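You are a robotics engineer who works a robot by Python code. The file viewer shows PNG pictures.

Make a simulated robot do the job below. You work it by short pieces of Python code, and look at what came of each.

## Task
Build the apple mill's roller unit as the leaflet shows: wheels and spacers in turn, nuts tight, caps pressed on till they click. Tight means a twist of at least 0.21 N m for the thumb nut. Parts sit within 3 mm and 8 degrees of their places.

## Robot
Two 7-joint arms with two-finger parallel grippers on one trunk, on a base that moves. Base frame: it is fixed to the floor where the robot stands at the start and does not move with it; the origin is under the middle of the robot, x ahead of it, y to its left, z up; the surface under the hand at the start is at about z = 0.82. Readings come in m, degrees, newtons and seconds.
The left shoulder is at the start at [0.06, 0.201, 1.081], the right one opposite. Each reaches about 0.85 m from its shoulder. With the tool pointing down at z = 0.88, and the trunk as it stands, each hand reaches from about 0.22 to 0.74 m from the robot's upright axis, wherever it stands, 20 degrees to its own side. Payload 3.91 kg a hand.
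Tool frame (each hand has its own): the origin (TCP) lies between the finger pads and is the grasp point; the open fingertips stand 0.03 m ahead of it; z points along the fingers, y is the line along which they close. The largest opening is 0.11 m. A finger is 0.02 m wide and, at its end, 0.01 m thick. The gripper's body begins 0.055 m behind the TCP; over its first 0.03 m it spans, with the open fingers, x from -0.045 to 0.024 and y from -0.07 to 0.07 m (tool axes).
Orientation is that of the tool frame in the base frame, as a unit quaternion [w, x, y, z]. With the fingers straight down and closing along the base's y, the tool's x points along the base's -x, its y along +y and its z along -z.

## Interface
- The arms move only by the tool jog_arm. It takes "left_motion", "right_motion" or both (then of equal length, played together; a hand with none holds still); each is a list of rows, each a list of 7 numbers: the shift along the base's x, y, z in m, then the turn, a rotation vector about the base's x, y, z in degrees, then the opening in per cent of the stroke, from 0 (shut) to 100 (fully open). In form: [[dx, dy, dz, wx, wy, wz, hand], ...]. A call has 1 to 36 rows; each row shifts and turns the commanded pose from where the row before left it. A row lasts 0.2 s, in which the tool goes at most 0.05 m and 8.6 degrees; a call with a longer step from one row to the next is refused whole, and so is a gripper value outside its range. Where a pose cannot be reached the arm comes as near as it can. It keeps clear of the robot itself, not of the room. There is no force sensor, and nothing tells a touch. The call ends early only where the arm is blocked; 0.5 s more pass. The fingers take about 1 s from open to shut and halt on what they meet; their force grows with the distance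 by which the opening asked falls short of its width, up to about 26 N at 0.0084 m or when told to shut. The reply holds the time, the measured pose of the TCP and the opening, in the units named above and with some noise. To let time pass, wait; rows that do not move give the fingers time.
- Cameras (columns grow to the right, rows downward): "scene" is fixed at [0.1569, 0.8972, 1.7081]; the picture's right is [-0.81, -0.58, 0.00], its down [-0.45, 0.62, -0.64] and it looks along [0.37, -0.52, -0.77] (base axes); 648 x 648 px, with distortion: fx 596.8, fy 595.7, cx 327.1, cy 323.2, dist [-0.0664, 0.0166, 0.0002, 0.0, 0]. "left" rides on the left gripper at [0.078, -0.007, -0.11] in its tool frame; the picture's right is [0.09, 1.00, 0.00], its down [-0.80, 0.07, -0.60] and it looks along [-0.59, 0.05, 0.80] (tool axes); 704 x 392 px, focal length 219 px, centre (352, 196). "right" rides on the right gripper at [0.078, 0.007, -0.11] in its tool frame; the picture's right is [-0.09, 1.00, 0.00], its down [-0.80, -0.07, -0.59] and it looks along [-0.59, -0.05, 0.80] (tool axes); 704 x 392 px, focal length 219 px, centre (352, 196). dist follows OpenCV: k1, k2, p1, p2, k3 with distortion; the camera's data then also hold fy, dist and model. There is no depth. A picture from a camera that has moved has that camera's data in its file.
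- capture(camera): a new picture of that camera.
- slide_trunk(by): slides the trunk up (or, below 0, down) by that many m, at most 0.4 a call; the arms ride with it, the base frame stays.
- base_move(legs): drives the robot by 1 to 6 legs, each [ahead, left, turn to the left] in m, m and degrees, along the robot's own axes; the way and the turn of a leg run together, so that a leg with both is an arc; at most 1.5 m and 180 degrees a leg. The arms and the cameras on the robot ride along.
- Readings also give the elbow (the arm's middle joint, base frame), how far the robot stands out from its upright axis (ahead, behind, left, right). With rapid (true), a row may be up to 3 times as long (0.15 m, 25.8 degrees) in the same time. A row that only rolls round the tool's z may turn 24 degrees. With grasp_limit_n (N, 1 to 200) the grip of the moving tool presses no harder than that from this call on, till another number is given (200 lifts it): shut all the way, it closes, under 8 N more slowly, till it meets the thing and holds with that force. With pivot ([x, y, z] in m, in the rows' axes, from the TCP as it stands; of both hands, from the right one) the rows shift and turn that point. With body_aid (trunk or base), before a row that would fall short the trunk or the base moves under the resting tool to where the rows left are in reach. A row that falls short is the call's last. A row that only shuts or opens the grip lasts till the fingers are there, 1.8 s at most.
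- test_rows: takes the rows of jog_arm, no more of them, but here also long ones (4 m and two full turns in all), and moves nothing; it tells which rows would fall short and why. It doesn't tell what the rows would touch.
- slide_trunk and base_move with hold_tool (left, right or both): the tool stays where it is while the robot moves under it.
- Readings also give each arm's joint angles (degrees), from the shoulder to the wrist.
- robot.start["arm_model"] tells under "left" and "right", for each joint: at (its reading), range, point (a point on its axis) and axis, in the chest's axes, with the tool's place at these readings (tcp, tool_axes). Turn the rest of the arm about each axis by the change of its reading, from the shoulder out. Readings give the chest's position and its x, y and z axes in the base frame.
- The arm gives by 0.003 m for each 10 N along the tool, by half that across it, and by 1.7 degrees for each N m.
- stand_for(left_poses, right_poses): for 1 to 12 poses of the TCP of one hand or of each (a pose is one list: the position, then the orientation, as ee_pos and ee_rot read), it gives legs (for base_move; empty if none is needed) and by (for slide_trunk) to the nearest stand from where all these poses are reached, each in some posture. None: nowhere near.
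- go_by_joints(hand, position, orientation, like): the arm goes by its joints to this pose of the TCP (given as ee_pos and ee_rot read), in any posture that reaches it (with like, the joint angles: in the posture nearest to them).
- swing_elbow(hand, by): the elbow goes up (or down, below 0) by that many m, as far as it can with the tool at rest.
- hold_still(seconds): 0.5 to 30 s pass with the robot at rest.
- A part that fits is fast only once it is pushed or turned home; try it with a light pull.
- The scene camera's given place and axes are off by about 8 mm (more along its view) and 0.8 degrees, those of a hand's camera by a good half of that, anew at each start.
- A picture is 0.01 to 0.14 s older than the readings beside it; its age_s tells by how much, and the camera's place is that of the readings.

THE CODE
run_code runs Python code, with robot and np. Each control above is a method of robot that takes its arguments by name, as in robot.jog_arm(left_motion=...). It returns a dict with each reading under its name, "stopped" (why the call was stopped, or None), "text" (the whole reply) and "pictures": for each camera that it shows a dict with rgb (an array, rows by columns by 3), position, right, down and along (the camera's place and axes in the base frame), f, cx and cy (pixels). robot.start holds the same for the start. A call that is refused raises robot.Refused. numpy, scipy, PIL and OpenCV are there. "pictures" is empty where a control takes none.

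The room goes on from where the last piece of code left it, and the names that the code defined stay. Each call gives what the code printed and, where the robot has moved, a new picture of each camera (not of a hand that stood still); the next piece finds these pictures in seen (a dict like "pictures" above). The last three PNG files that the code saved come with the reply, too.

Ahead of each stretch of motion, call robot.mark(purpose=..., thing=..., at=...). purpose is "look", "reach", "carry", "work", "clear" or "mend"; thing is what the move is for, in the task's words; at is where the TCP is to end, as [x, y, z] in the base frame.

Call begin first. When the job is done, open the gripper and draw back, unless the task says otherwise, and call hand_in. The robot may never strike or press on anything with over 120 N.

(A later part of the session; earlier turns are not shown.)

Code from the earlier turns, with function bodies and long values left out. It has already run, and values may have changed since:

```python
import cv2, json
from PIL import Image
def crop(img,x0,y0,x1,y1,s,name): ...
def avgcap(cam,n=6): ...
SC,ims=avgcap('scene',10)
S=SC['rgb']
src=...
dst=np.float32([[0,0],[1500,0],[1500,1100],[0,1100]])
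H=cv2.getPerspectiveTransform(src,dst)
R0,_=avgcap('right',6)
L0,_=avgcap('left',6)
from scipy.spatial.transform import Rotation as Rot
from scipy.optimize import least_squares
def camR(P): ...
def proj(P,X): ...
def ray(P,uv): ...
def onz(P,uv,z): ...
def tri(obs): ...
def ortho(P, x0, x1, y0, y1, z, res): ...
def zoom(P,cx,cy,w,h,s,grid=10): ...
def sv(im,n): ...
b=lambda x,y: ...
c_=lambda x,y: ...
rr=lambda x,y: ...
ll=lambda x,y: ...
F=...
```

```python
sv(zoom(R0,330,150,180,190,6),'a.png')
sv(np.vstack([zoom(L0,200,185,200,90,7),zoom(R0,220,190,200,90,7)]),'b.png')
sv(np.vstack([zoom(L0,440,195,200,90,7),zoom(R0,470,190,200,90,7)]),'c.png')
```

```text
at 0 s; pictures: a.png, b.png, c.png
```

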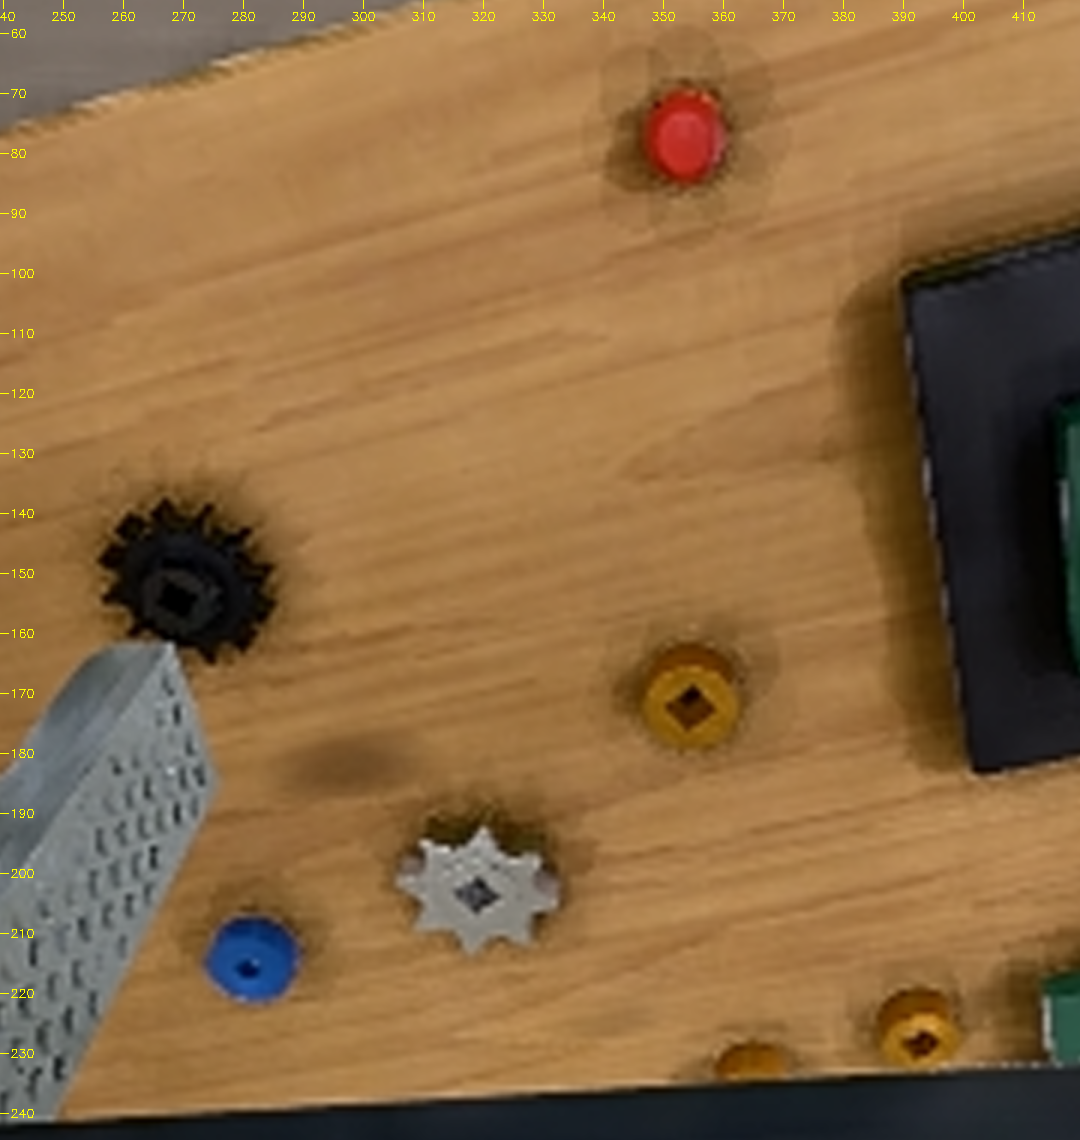

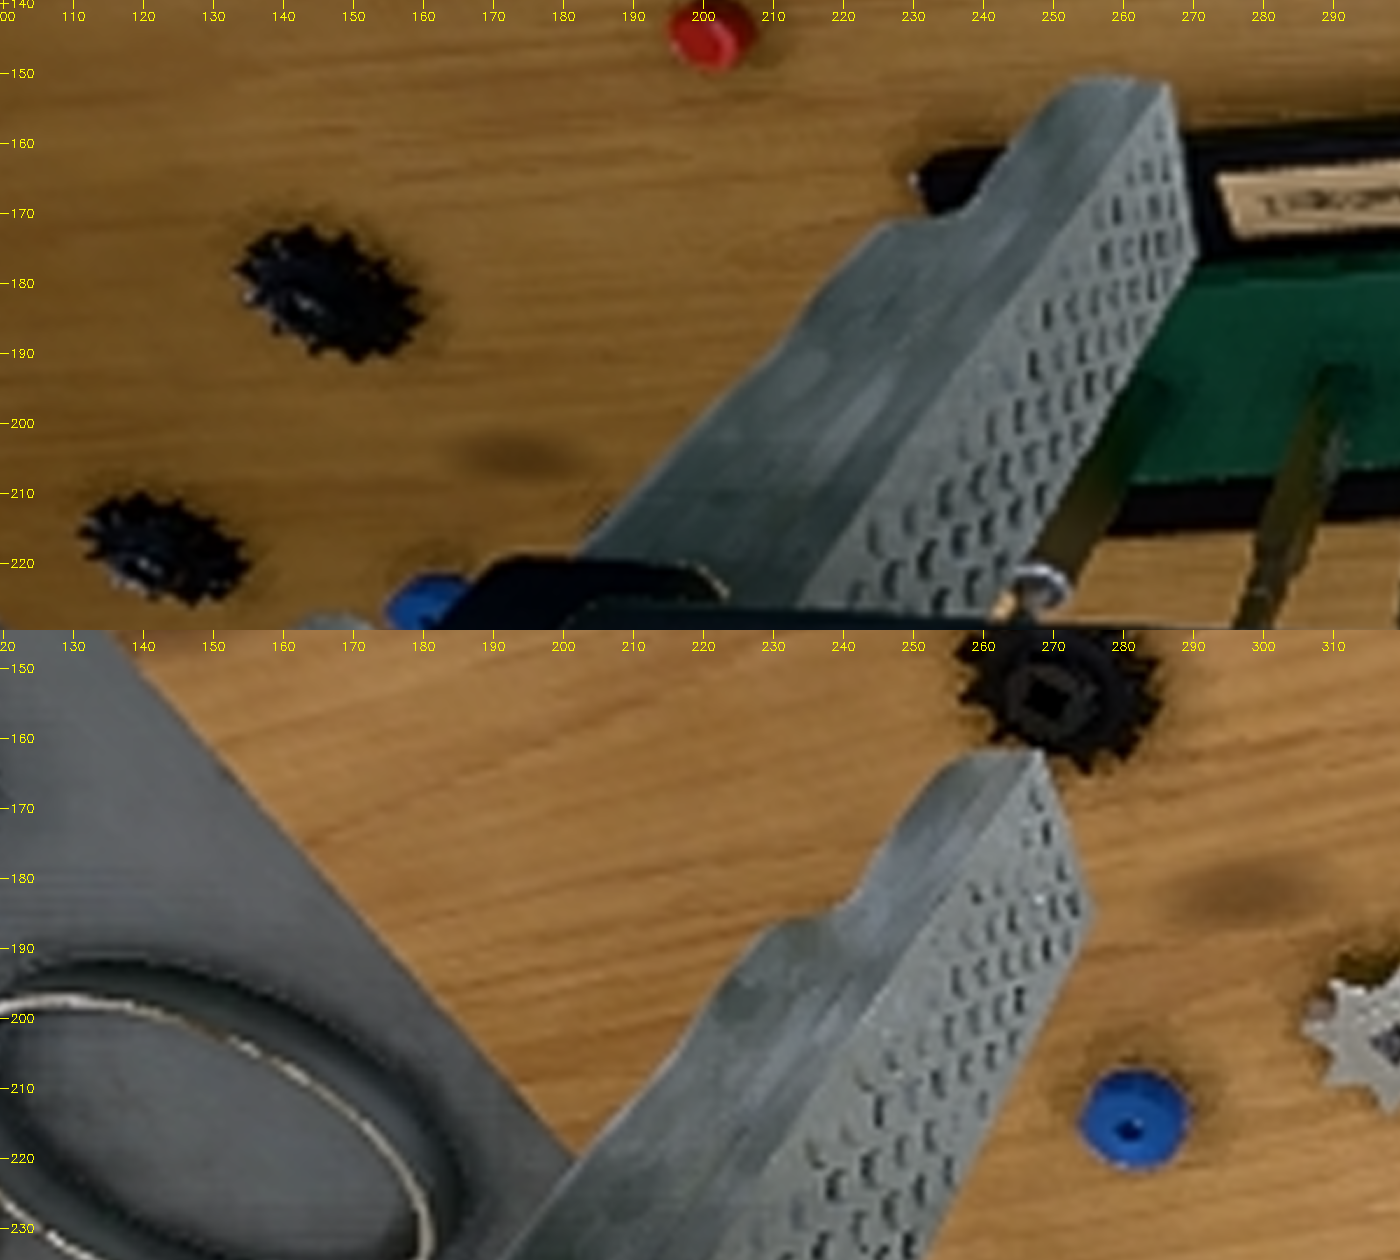

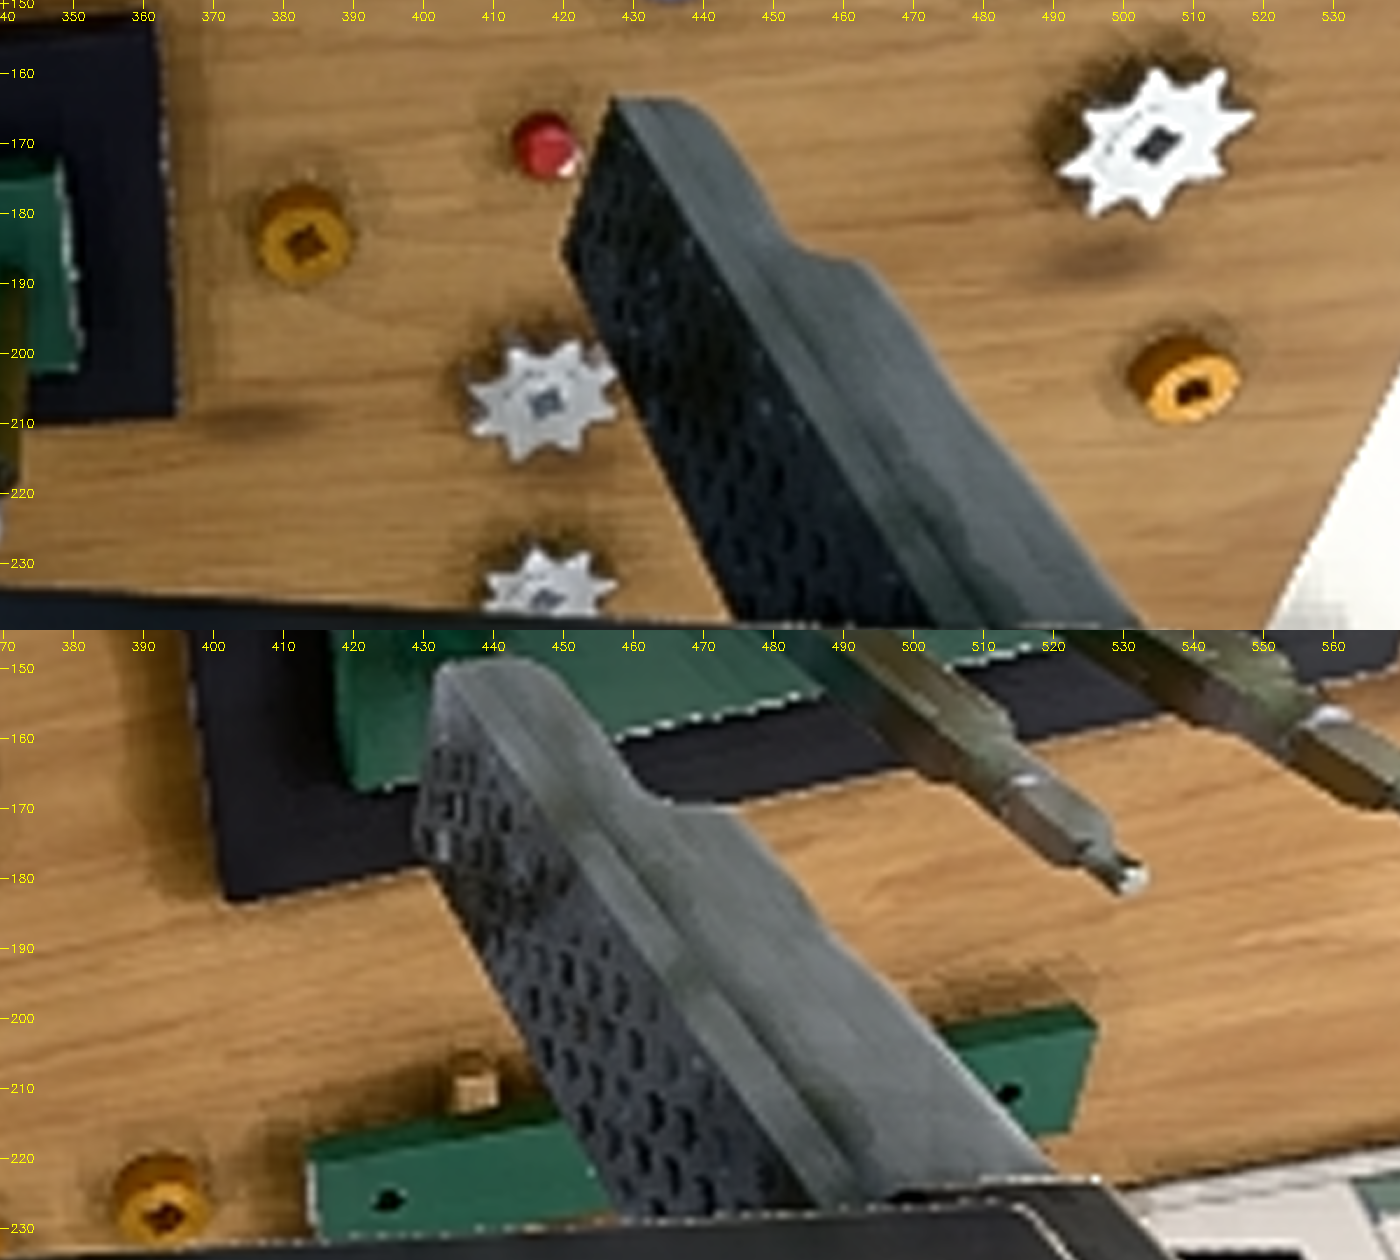

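```python
st=robot.start
CH=np.array(st['chest axes']).T
MOUNT={}
for h,P in (('left',L0),('right',R0)):
    Rt=CH@np.array(st['arm_model'][h]['tool_axes']).T
    Rq=Rot.from_quat(np.roll(st[h+'_ee_rot'],-1)).as_matrix()
    print(h,Rt.T@camR(P), Rt.T@(P['position']-np.array(st[h+'_ee_pos'])), Rq.T@(P['position']-np.array(st[h+'_ee_pos'])))
    print(Rot.from_matrix(Rq.T@Rt).as_rotvec(degrees=True))
    print(Rq.T@camR(P))
for i in range(3):
    r=robot.capture(camera='left'); print(r.keys(), r['text'], r['pictures']['left']['position'], r['pictures']['left']['along'])
```

```text
left [[ 0.0879 -0.8025 -0.5901]
 [ 0.9961  0.0724  0.0499]
 [ 0.0027 -0.5922  0.8058]] [ 0.0779 -0.0063 -0.1117] [ 0.0781 -0.0064 -0.1115]
[-0.0802 -0.1203  0.0057]
[[ 0.0878 -0.8013 -0.5918]
 [ 0.9961  0.0715  0.0509]
 [ 0.0015 -0.594   0.8045]]
right [[-0.0874 -0.8019 -0.591 ]
 [ 0.9962 -0.0692 -0.0535]
 [ 0.002  -0.5934  0.8049]] [ 0.0764  0.0068 -0.1105] [ 0.0766  0.0066 -0.1104]
[-0.1261 -0.1203 -0.    ]
[[-0.0874 -0.8007 -0.5927]
 [ 0.9962 -0.0705 -0.0517]
 [-0.0004 -0.5949  0.8038]]
dict_keys(['stopped', 'text', 'taken', 'pictures']) taken [0.2069 0.3366 1.2819] [ 0.5902  0.0493 -0.8058]
dict_keys(['stopped', 'text', 'taken', 'pictures']) taken [0.2069 0.3366 1.2819] [ 0.5902  0.0493 -0.8058]
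dict_keys(['stopped', 'text', 'taken', 'pictures']) taken [0.2069 0.3366 1.2819] [ 0.5902  0.0493 -0.8058]
at 0 s; pictures: none, as the robot has not moved
```

```python
for i in range(4):
    r=robot.hold_still(seconds=0.5)
    P=robot.capture(camera='left')['pictures']['left']; Q=robot.capture(camera='right')['pictures']['right']
    print(r['clock'],r['left_ee_pos'],r['left_ee_rot'],r['right_ee_pos'],r['right_ee_rot'],r['chest position'],r['robot x, y, heading'],r['left_width'])
    print('    ',P['position'],P['along'],P['right'],Q['position'],Q['along'],r['left_joint angles'])
print(r['text'])
```

```text
0.5 [0.2852, 0.3432, 1.1704] [-0.001, 0.0, 1.0, -0.001] [0.4439, 0.0272, 1.0965] [-0.001, 0.0, 1.0, -0.002] [0.0012, 0.0015, 1.0811] [-0.0033, 0.0036, -0.1] 0.1103
     [0.2074 0.3371 1.2823] [ 0.5894  0.0486 -0.8064] [-0.0879  0.9961 -0.0042] [0.3676 0.034  1.207 ] [ 0.5904 -0.0538 -0.8053] [2.6, -14.7, -4.1, 104.7, -20.9, 87.8, -6.1]
1.0 [0.2851, 0.3432, 1.1704] [-0.001, 0.0, 1.0, -0.001] [0.4438, 0.0272, 1.0964] [-0.001, 0.0, 1.0, -0.002] [0.0012, 0.0015, 1.0811] [-0.0033, 0.0036, -0.1] 0.1103
     [0.2074 0.3371 1.2822] [ 0.5894  0.0486 -0.8064] [-0.0878  0.9961 -0.0041] [0.3676 0.034  1.2069] [ 0.5903 -0.0539 -0.8054] [2.6, -14.7, -4.1, 104.7, -20.9, 87.8, -6.1]
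1.5 [0.2851, 0.3432, 1.1704] [-0.001, 0.0, 1.0, -0.001] [0.4438, 0.0272, 1.0965] [-0.001, 0.0, 1.0, -0.002] [0.0012, 0.0015, 1.0811] [-0.0033, 0.0036, -0.1] 0.1103
     [0.2074 0.3371 1.2822] [ 0.5894  0.0486 -0.8064] [-0.0878  0.9961 -0.0041] [0.3676 0.034  1.207 ] [ 0.5903 -0.0539 -0.8054] [2.6, -14.7, -4.1, 104.7, -20.9, 87.8, -6.1]
2.0 [0.2851, 0.3432, 1.1704] [-0.001, 0.0, 1.0, -0.001] [0.4438, 0.0272, 1.0965] [-0.001, 0.0, 1.0, -0.002] [0.0012, 0.0015, 1.0811] [-0.0033, 0.0036, -0.1] 0.1103
     [0.2074 0.3371 1.2822] [ 0.5894  0.0486 -0.8064] [-0.0878  0.9961 -0.0041] [0.3676 0.034  1.207 ] [ 0.5903 -0.0539 -0.8054] [2.6, -14.7, -4.1, 104.7, -20.9, 87.8, -6.1]
clock: 2.0
left_ee_pos: [0.2851, 0.3432, 1.1704]
left_ee_rot: [-0.001, 0.0, 1.0, -0.001]
left_width: 0.1103
left_joint angles: [2.6, -14.7, -4.1, 104.7, -20.9, 87.8, -6.1]
left_elbow: [-0.0246, 0.3112, 1.3912]
right_ee_pos: [0.4438, 0.0272, 1.0965]
right_ee_rot: [-0.001, 0.0, 1.0, -0.002]
right_width: 0.1098
right_joint angles: [-33.6, 36.9, 5.3, 80.0, -19.3, 76.9, 44.9]
right_elbow: [0.2274, -0.1909, 1.3746]
trunk travel left (down, up): [-0.525, 0.065]
robot x, y, heading: [-0.0033, 0.0036, -0.1]
stands out: [0.498, 0.287, 0.414, 0.297]
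chest position: [0.0012, 0.0015, 1.0811]
chest axes: [[1.0, 0.0, -0.0012], [0.0, 1.0, -0.0008], [0.0012, 0.0008, 1.0]]
at 2 s; pictures: scene
```

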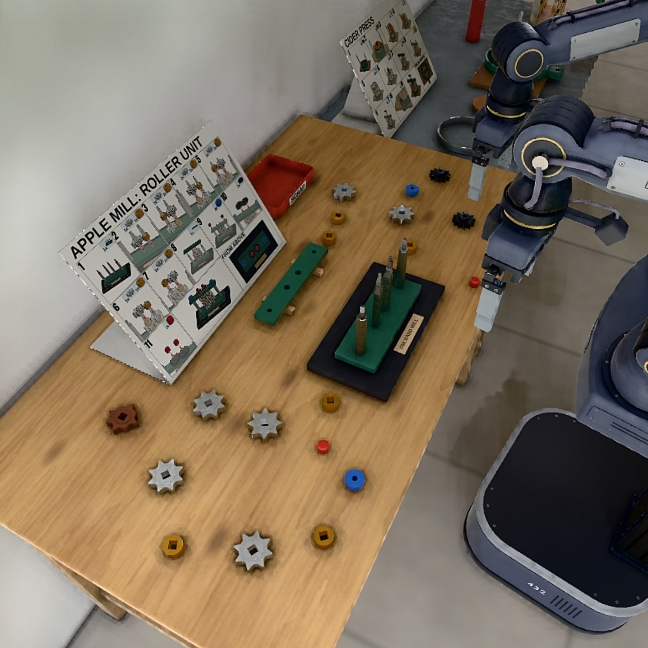

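```python
T_=np.radians(36.35); s5,c5=np.sin(np.radians(5)),np.cos(np.radians(5))
def mount(h):
    sg=1 if h=='left' else -1
    r=np.array([sg*s5,c5,0]); a=np.array([-np.sin(T_)*c5,sg*np.sin(T_)*s5,np.cos(T_)]); d=np.cross(a,r)
    return np.c_[r,d,a], np.array([0.0777,-sg*0.0068,-0.11])
def toolpose(P):
    Rm,pm=mount(P['cam']); Rt=camR(P.get('raw',P))@Rm.T
    return P.get('raw',P)['position']-Rt@pm, Rt
SC['cam']='scene';L0['cam']='left';R0['cam']='right'
CAL={'scene':np.zeros(7),'left':np.zeros(7),'right':np.zeros(7)}
def cor(P,cal=None):
    P=P.get('raw',P)
    e=(cal or CAL)[P['cam']]; R=camR(P); Q=dict(P); Q['raw']=P
    Q['position']=P['position']+R@e[:3]; R2=R@Rot.from_rotvec(e[3:6]).as_matrix()
    Q['right'],Q['down'],Q['along']=R2.T
    Q['f']=P['f']*(1+e[6])
    if 'fy' in P: Q['fy']=P['fy']*(1+e[6])
    return Q
za=lambda x,y:(240+(x+.5)/6-.5,55+(y+.5)/6-.5)
OBS=[]
for k,o in F.items():
    for P,uv in o: OBS.append((k,P,np.array(uv),0.6))
def add(k,P,uv,s=0.5): OBS.append((k,P,np.array(uv,float),s))
add('capR',R0,za(686,140));add('capR',L0,(199.5,145.5));add('capR',SC,b(980,523))
add('G1',R0,za(178,600));add('G1',L0,(143,183),1);add('G1',SC,b(936,270),1)
add('G2',L0,(139.5,220),1);add('G2',SC,b(841,90),1)
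add('S6',R0,za(690,706));add('S6',SC,b(720,378))
add('W6',R0,za(477,895));add('W6',SC,b(687,250))
add('nutR',R0,za(249,969));add('nutR',SC,b(730,151))
add('S4',R0,za(921,1043));add('S4',SC,b(396,341))
add('plR',R0,(425,226));add('plR',SC,b(336,407))
add('plL',R0,(513.5,210.7));add('plL',SC,b(158,641))
add('kFR',R0,za(975,772),0.8);add('kFR',SC,b(578,449),0.8)
add('kFL',R0,(568.5,150),1);add('kFL',SC,b(309,858),1);add('kFL',L0,(365,209),1)
add('W1',L0,(417.6,235.3),1)
add('postR',SC,(404.4,238.3))
add('S5',SC,b(433,260));add('W5',SC,b(456,159));add('W3',SC,c_(301,418))
add('plA',SC,b(228,549));add('plB',SC,b(273,490))
FING=[('left',L0,(1,-1),0.1103,(266.3,151.3)),('left',L0,(-1,-1),0.1103,(270.8,175.3)),('left',L0,(1,1),0.1103,(427.2,163.3)),('left',L0,(-1,1),0.1103,(419.8,186)),
('right',R0,(1,-1),0.1098,(268.3,161.6)),('right',R0,(-1,-1),0.1098,(275.8,184.3)),('right',R0,(1,1),0.1098,(432,149.5)),('right',R0,(-1,1),0.1098,(428.3,173.8))]
def grp(k):
    if k[0] in 'WS' and k[1].isdigit(): return 'zW'
    for g in ('cap','nut','post','sh','pl','g','k','G'):
        if k.startswith(g): return 'z'+g
    return None
PT={}
def ba(verbose=True):
    names=sorted({o[0] for o in OBS}); groups=sorted({grp(k) for k in names if grp(k)})
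    x0=[np.concatenate([CAL[c] for c in ('scene','left','right')]),np.array([0.01,0,0.03])]
    for k in names:
        if k not in PT:
            o=[(cor(P),uv) for kk,P,uv,s in OBS if kk==k]
            PT[k]=tri(o)[0] if len(o)>1 else onz(o[0][0],o[0][1],0.98 if 'post' in k else 0.84)[0]
        x0.append(PT[k])
    x0.append([np.mean([PT[k][2] for k in names if grp(k)==g]) for g in groups]); x0=np.concatenate(x0)
    views={}
    for i,(k,P,uv,s) in enumerate(OBS): views.setdefault(id(P),(P,[]))[1].append(i)
    idx={k:i for i,k in enumerate(names)}
    def res(x,det=False):
        cal={'scene':x[:7],'left':x[7:14],'right':x[14:21]}; fg=x[21:24]
        X=x[24:24+3*len(names)].reshape(-1,3); Z=dict(zip(groups,x[24+3*len(names):]))
        E=np.zeros((len(OBS),2))
        for P,ii in views.values():
            E[ii]=proj(cor(P,cal),X[[idx[OBS[i][0]] for i in ii]])-np.array([OBS[i][2] for i in ii])
        r=[(E/np.array([o[3] for o in OBS])[:,None]).ravel()]
        EF=[]
        for h,P,(sx,sy),w,uv in FING:
            p,R=toolpose(P); EF.append(proj(cor(P,cal),p+R@np.array([sx*fg[0],sy*(w/2+fg[1]),fg[2]]))[0]-uv)
        r.append(np.array(EF).ravel()/0.7)
        r.append((fg-[0.01,0,0.03])/[0.001,0.0007,0.001])
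        r.append(x[:7]/[.006,.006,.012,.01,.01,.01,.002])
        for c in (x[7:14],x[14:21]): r.append(c/[.003,.003,.005,.006,.006,.006,.002])
        r.append(np.array([(X[idx[k],2]-Z[grp(k)])/0.0004 for k in names if grp(k)]))
        if det: return cal,fg,X,Z,E,np.array(EF)
        return np.concatenate(r)
    s=least_squares(res,x0,loss='soft_l1',f_scale=2,x_scale='jac')
    cal,fg,X,Z,E,EF=res(s.x,True); CAL.update(cal)
    for k in names: PT[k]=X[idx[k]]
    C=np.linalg.inv(s.jac.T@s.jac); sd=np.sqrt(np.diag(C))
    if verbose:
        for i,c in enumerate(cal): print(c,cal[c][:3]*1000,np.degrees(cal[c][3:6]),round(cal[c][6],4),'sd',sd[7*i:7*i+3]*1000)
        print('finger',fg,np.round(EF.ravel(),1)); print({k:round(v,4) for k,v in Z.items()}); print('rms',np.sqrt((E**2).mean()))
        for k in names: print(k,PT[k],np.round(sd[24+3*idx[k]:27+3*idx[k]]*1000,1),np.round(np.array([E[i] for i,o in enumerate(OBS) if o[0]==k]).ravel(),1))
ba()
```

```text
scene [-0.7558 -5.2511 10.3425] [ 0.2102 -0.3589 -0.6167] 0.0005 sd [3.6356 3.5517 5.8603]
left [ 2.8607 -0.5629  1.984 ] [0.1708 0.1052 0.3406] 0.0002 sd [0.6296 0.8207 1.9979]
right [ 0.7409 -0.437   5.3983] [-0.0565  0.3182 -0.2916] 0.0 sd [0.5847 0.8244 1.9795]
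finger [0.0095 0.0004 0.0298] [ 0.2  0.1 -0.5  0.2 -0.   0.   0.2 -0.3  0.  -0.2  0.4  0.1 -0.2 -0.2 -0.1  0.1]
{'zG': np.float64(0.8424), 'zW': np.float64(0.8373), 'zcap': np.float64(0.8366), 'zg': np.float64(0.8558), 'zk': np.float64(0.8393), 'znut': np.float64(0.8403), 'zpl': np.float64(0.8475), 'zpost': np.float64(0.9783), 'zsh': np.float64(0.9926)}
rms 0.895801278093416
G1 [ 0.5309 -0.1276  0.8424] [3.1 3.3 5.9] [-0.  -0.2  1.   0.8  0.8 -1.4]
G2 [ 0.6536 -0.2128  0.8425] [ 6.3 13.6  5.9] [-7.1 -0.1 -4.5  5.2]
S1 [0.4881 0.439  0.8373] [2.  1.8 3.3] [-0.1  0.2 -0.2 -0.1 -0.   0.1]
S2 [0.5247 0.7771 0.8373] [2.7 3.9 3.3] [-0.1 -0.1  0.1 -0.2]
S3 [0.357  0.6346 0.8372] [1.9 2.9 3.3] [0.1 0.  0.  0.1]
S4 [0.7396 0.1003 0.8372] [3.4 1.4 3.3] [ 0.1 -0.   0.  -0.2]
S5 [0.763  0.0337 0.8373] [3.7 2.3 3.3] [-0.  0.]
S6 [0.5828 0.0217 0.8373] [2.4 1.3 3.3] [-0.1  0.1 -0.   0.2]
W1 [0.6524 0.5674 0.8372] [3.1 2.6 3.3] [ 0.2 -0.   0.2  0.4  0.  -0.3]
W2 [0.5499 0.5392 0.8373] [2.5 2.4 3.3] [-0.1 -0.1  0.1  0.1 -0.1 -0.3]
W3 [0.6143 0.7052 0.8373] [3.2 3.4 3.3] [-0.  0.]
W4 [0.427  0.7125 0.8373] [2.2 3.4 3.3] [-0.1  0.  -0.1 -0.2]
W5 [ 0.8058 -0.0488  0.8373] [4.  2.7 3.3] [-0.  0.]
W6 [ 0.6535 -0.059   0.8373] [2.9 1.8 3.3] [-0. -0. -0. -0.]
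capL [0.4465 0.5144 0.8365] [2.  2.2 3.3] [ 0.3 -0.1 -0.   0.3  0.5 -0.1]
capR [0.4223 0.0324 0.8366] [1.5 1.  3.3] [-0.2 -0.1  0.6 -0.5 -0.1 -0.8]
gFL [0.5326 0.3655 0.856 ] [2.1 1.6 3. ] [-0.5  0.  -0.5 -0.2  0.4 -0.7]
gNL [0.4566 0.3521 0.8556] [1.8 1.5 3. ] [-0.2 -0.3  0.5 -0.2 -0.7  0.4]
gNR [0.4913 0.1273 0.8558] [2. 1. 3.] [1.2 0.7 0.1 1.1]
kFL [0.5656 0.4042 0.8393] [2.5 2.  3.2] [-0.3 -0.4 -0.5 -0.  -0.1 -0.4]
kFR [0.6134 0.1135 0.8393] [2.7 1.5 3.2] [ 0.  -0.2 -0.1 -0.2]
kNL [0.4122 0.3784 0.8392] [1.7 1.5 3.1] [-0.2 -0.2 -0.2 -0.9  0.2  1.4]
kNR [0.461  0.0871 0.8392] [1.7 1.  3.2] [0.5 0.2 0.1 0.4]
nutL [0.3714 0.5339 0.8403] [1.9 2.3 3.8] [0.1 0.  0.  0.1]
nutR [ 0.679  -0.1476  0.8403] [3.5 2.8 3.8] [-0.1  0.1 -0.   0.1]
plA [0.7083 0.283  0.8475] [3.2 1.9 3.2] [-0.  0.]
plB [0.7158 0.2375 0.8475] [3.2 1.9 3.2] [-0.  0.]
plL [0.6969 0.3502 0.8475] [3.  1.7 3.2] [-0.1 -0.  -0.   0.1]
plR [0.7275 0.1695 0.8474] [3.1 1.3 3.2] [ 0.2 -0.   0.1 -0.2]
postL [0.4989 0.3366 0.9783] [1.6 1.3 2.4] [ 0.1  0.6  0.1  0.3 -0.4 -0. ]
postR [0.5301 0.155  0.9783] [2.  1.8 2.5] [-0.  0.]
shL [0.5107 0.2692 0.9925] [1.6 1.2 2.3] [ 0.1 -0.1  0.1  0.1]
shR [0.5182 0.2241 0.9926] [1.6 1.1 2.3] [-0.2 -0.  -0.1 -0.2]
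at 2 s; pictures: none, as the robot has not moved
```

```python
for i,o in enumerate(OBS):
    if o[0]=='G2' and o[1] is L0: OBS[i]=('G2',L0,np.array([120.3,220]),1)
ba(False); print(PT['G2'],CAL)
def patch(P,X,half=0.04,res=0.00025,ticks=True,gain=1):
    Q=dict(cor(P)); im=ortho(Q,X[0]-half,X[0]+half-1e-9,X[1]-half,X[1]+half-1e-9,X[2],res)
    im=np.clip(im.astype(float)*gain,0,255).astype(np.uint8)
    if ticks:
        n=im.shape[0]
        for k in range(-int(half*100),int(half*100)+1):
            u=int(round(n/2+k*0.01/res)); cv2.line(im,(u,0),(u,6),(255,255,0),1); cv2.line(im,(0,u),(6,u),(255,255,0),1)
        im[n//2,n//2-3:n//2+4]=(255,0,0); im[n//2-3:n//2+4,n//2]=(255,0,0)
    return im
def lab(im,t): cv2.putText(im,t,(10,25),0,0.6,(255,255,255),2); return im
def mosaic(ims,nc):
    ims=list(ims)
    while len(ims)%nc: ims.append(np.zeros_like(ims[0]))
    return np.vstack([np.hstack(ims[i:i+nc]) for i in range(0,len(ims),nc)])
sv(mosaic([lab(patch(SC,PT[k],gain=1.2),k) for k in ['W1','W2','W3','W4','W5','W6','S1','S2','S3','S4','S5','S6']],4),'a.png')
sv(mosaic([lab(patch(R0,PT[k],gain=g),k) for k,g in [('S1',1),('W2',1),('W6',1),('S6',1),('G1',3),('capR',1),('nutR',1.3),('capL',1)]]+[lab(patch(SC,PT[k],gain=g),k) for k,g in [('G1',3),('G2',3),('nutL',1.3),('capL',1)]],4),'b.png')
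```

```text
[ 0.6606 -0.2471  0.8353] {'scene': array([-0.0019, -0.0025,  0.0051,  0.0047, -0.0068, -0.0104,  0.0002]), 'left': array([ 0.0019, -0.0003,  0.002 ,  0.0047,  0.007 ,  0.0066,  0.0008]), 'right': array([ 0.0008, -0.0005,  0.0054, -0.0014,  0.0054, -0.0053, -0.0002])}
at 2 s; pictures: a.png, b.png
```

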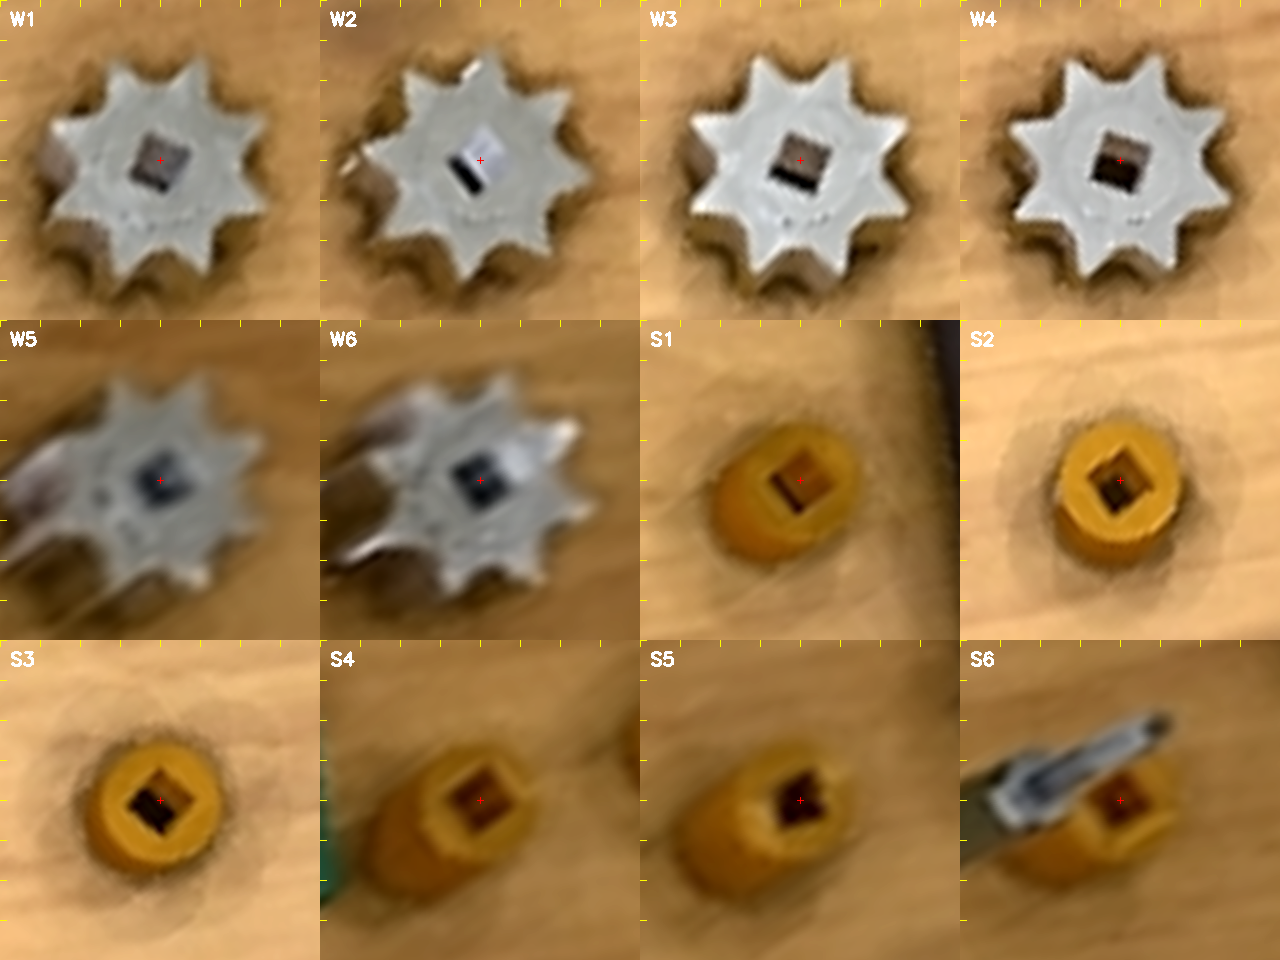

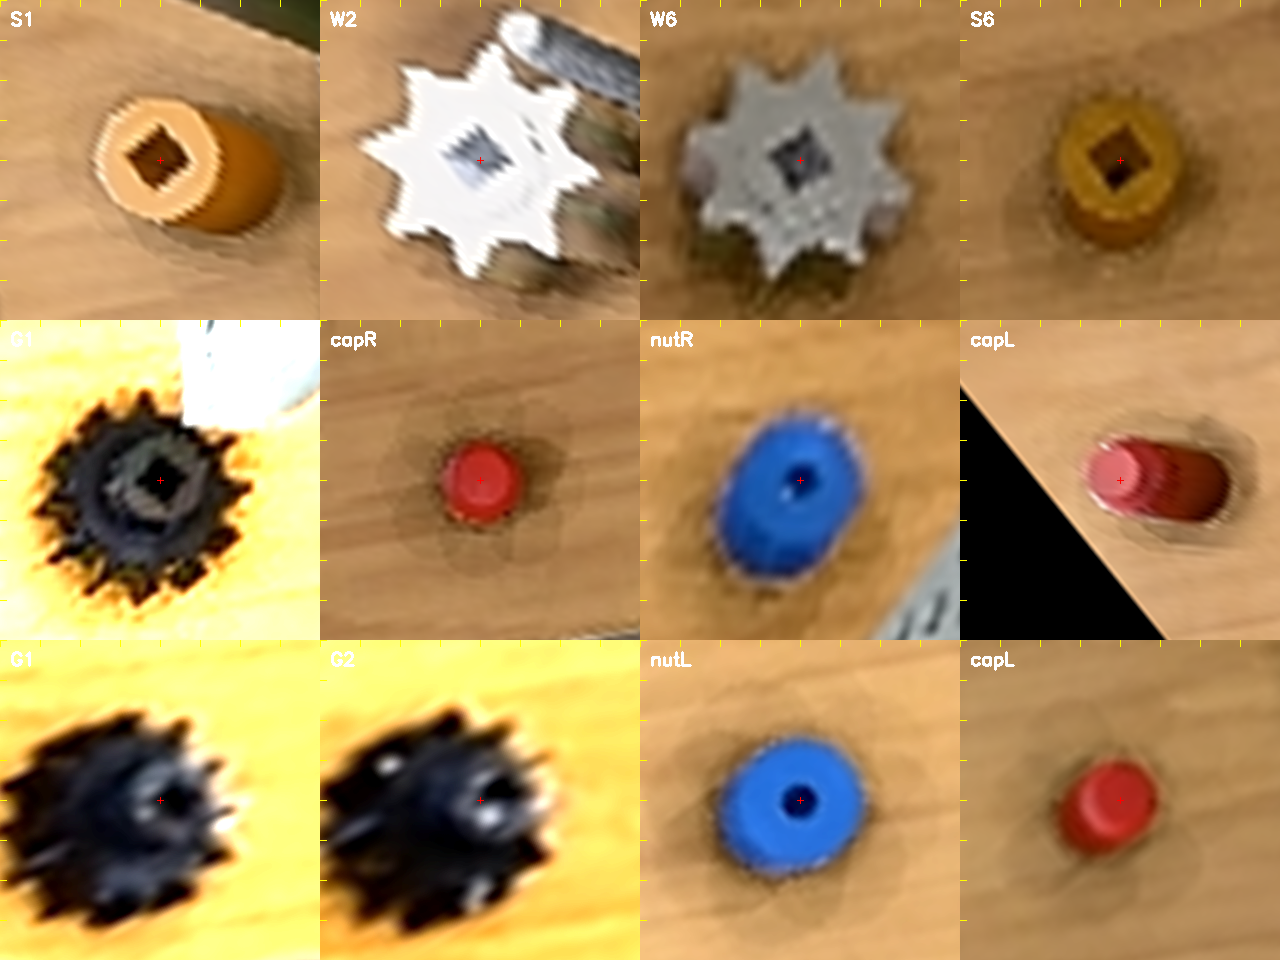

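```python
def Rz(d): return Rot.from_euler('z',d,degrees=True).as_matrix()
RD=np.diag([-1.,1,-1])
def quat(psi): return list(np.roll(Rot.from_matrix(Rz(psi)@RD).as_quat(),1))
def pose(p,psi): return [float(a) for a in list(p)+quat(psi)]
Lp=[pose([*PT[k][:2],0.852],-35) for k in ['W1','W2','W3','W4','S1','S2','S3','nutL','capL']]+[pose([*PT['shL'][:2],1.05],-80),pose([*PT['shR'][:2],0.95],-80)]
Rp=[pose([*PT[k][:2],0.852],45) for k in ['W5','W6','S4','S5','S6','nutR','G1','G2','capR']]+[pose([*PT['shL'][:2],1.05],100),pose([0.712,0.26,0.86],100)]
print(robot.stand_for(left_poses=Lp,right_poses=Rp))
cS=cor(SC)
print('table front edge',onz(cS,[(340,640),(480,335),(500,195)],0.82))
print('leaflet bottom',onz(cS,[(171.5,384),(286,243)],0.82))
print('base front',onz(cor(L0),[(230,33),(300,40)],0.3))
print(tri([(cS,(58,251.5)),(cor(R0),(700,375))]))
```

```text
{'stopped': None, 'text': 'legs: [[0.3, 0.15, 0.0]]\nby: -0.2', 'legs': [[0.3, 0.15, 0.0]], 'by': -0.2, 'pictures': {}}
table front edge [[ 0.2543  0.7369  0.82  ]
 [ 0.3492  0.1447  0.82  ]
 [ 0.5079 -0.2734  0.82  ]]
leaflet bottom [[0.7416 0.5757 0.82  ]
 [0.8107 0.164  0.82  ]]
base front [[ 0.2351 -0.091   0.3   ]
 [ 0.234   0.1571  0.3   ]]
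(array([0.8947, 0.601 , 1.0795]), [array([-0.1484, -0.4474]), array([-0.0743, -0.4726])])
at 2 s; pictures: scene
```

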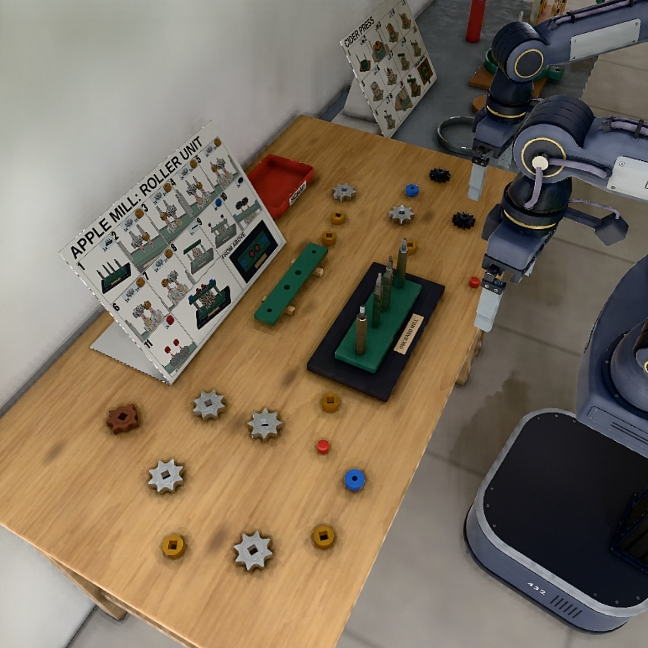

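```python
AM=st['arm_model']
def fk(h,q):
    m=AM[h]; R=np.eye(3); t=np.zeros(3); pts=[]; axs=[]
    for i in range(7):
        a=np.array(m['axis'][i]);a/=np.linalg.norm(a); p=np.array(m['point'][i])
        pts.append(R@p+t); axs.append(R@a)
        Ri=Rot.from_rotvec(a*np.radians(q[i]-m['at'][i])).as_matrix()
        t=R@(p-Ri@p)+t; R=R@Ri
    return R@np.array(m['tcp'])+t, R@np.array(m['tool_axes']).T, np.array(pts), np.array(axs)
def ik(h,p,Rt,q0,chest,head):
    pc=Rz(-head)@(np.array(p)-chest); Rc=Rz(-head)@Rt; rg=np.array(AM[h]['range'])
    def f(q):
        a,R,_,_=fk(h,q); return np.r_[(a-pc)*1000,Rot.from_matrix(R@Rc.T).as_rotvec()*300,(q-q0)*0.003]
    s=least_squares(f,np.clip(q0,rg[:,0]+3,rg[:,1]-3),bounds=(rg[:,0]+2,rg[:,1]-2)); return s.x,np.linalg.norm(s.fun[:6])
Cc=(PT['shL']+PT['shR'])/2; uu=Rz(9.75)[:,0]
for dist in (0.40,0.37):
  chest=np.r_[(Cc-dist*uu)[:2],1.081]; print(dist,chest)
  for h,ks,psi in (('left',['W1','W3','S2','S3','nutL'],-35),('right',['W5','S4','S5','G2','capR','plA'],45)):
    for k in ks:
        q,e=ik(h,[*PT[k][:2],0.852],Rz(psi)@RD,np.array(AM[h]['at']),chest,9.75); print(h,k,np.round(q),round(e,1))
    for z in (0.95,1.06):
        q,e=ik(h,[*Cc[:2],z],Rz(-80 if h=='left' else 100)@RD,np.array(AM[h]['at']),chest,9.75); print(h,'C',z,np.round(q),round(e,1))
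```

```text
0.4 [0.121  0.1801 1.081 ]
left W1 [ 13.  57.   5.  67. -29.  56. -39.] 0.0
left W3 [ 26.  57.   5.  57. -26.  60. -57.] 0.0
left S2 [ 38.  50.   6.  65. -25.  56. -67.] 0.0
left S3 [ 39.  26.  -0. 119. -36.  27. -53.] 0.0
left nutL [ 19.  27.  -6. 131. -48.  21. -23.] 0.0
left C 0.95 [-19.  42.  17. 104. -36.  53. -30.] 0.0
left C 1.06 [-22.  32.  20.  96. -27.  70. -36.] 0.0
right W5 [ 16.  66.   7.  46. -29.  66. -37.] 0.0
right S4 [  3.  61.   8.  68. -33.  56. -15.] 0.0
right S5 [ 10.  61.   8.  63. -32.  59. -24.] 0.0
right G2 [ 42.  44.   8.  77. -29.  50. -55.] 0.0
right capR [-13.  33. -15. 142. -63.  13.  27.] 0.0
right plA [-15.  73.   8.  55. -30.  62.  -1.] 0.0
right C 0.95 [-15.  44.  23. 103. -40.  55. -27.] 0.0
right C 1.06 [-19.  33.  25.  96. -30.  71. -35.] 0.0
0.37 [0.1505 0.1851 1.081 ]
left W1 [ 14.  53.   4.  76. -30.  51. -36.] 0.0
left W3 [ 28.  52.   5.  67. -27.  56. -56.] 0.0
left S2 [ 41.  46.   6.  73. -26.  52. -67.] 0.0
left S3 [ 42.  23.  -1. 124. -37.  23. -55.] 0.0
left nutL [ 18.  25. -10. 136. -53.  17. -20.] 0.0
left C 0.95 [-21.  40.  18. 109. -36.  51. -26.] 0.0
left C 1.06 [-23.  29.  21. 101. -27.  68. -33.] 0.0
right W5 [ 18.  60.   8.  58. -30.  61. -35.] 0.0
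right S4 [  3.  57.   7.  77. -34.  52. -12.] 0.0
right S5 [ 10.  56.   7.  72. -33.  54. -21.] 0.0
right G2 [ 44.  40.   8.  84. -29.  47. -55.] 0.0
right capR [ -2.  32.  -3. 147. -88.  18.  52.] 0.0
right plA [-16.  69.   8.  64. -32.  58.   4.] 0.0
right C 0.95 [-16.  41.  24. 109. -40.  53. -23.] 0.0
right C 1.06 [-20.  30.  25. 101. -29.  69. -32.] 0.0
at 2 s; pictures: none, as the robot has not moved
```

```python
robot.mark(purpose="reach",thing="roller unit",at=[0.343,0.565,1.17])
r=robot.base_move(legs=[[0.135,0.168,9.8]])
print(r['text'])
L1,_=avgcap('left',4);L1['cam']='left';R1,_=avgcap('right',4);R1['cam']='right'
sv(zoom(R1,352,130,240,200,6),'a.png')
```

```text
clock: 4.0
left_ee_pos: [0.3441, 0.5602, 1.1721]
left_ee_rot: [-0.002, -0.084, 0.996, -0.002]
left_width: 0.1103
left_joint angles: [2.5, -14.7, -4.1, 104.8, -20.9, 87.8, -6.1]
left_elbow: [0.0427, 0.4768, 1.3893]
right_ee_pos: [0.5549, 0.2747, 1.0975]
right_ee_rot: [-0.001, -0.084, 0.996, 0.0]
right_width: 0.1098
right_joint angles: [-33.6, 36.9, 5.3, 80.1, -19.3, 76.9, 44.9]
right_elbow: [0.3731, 0.0269, 1.374]
trunk travel left (down, up): [-0.525, 0.065]
robot x, y, heading: [0.1187, 0.1755, 9.4]
stands out: [0.499, 0.287, 0.414, 0.296]
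chest position: [0.1207, 0.1752, 1.0805]
chest axes: [[0.9859, 0.1671, -0.0014], [-0.1671, 0.9859, -0.0011], [0.0012, 0.0013, 1.0]]
at 4 s; pictures: scene, right, left, a.png
```

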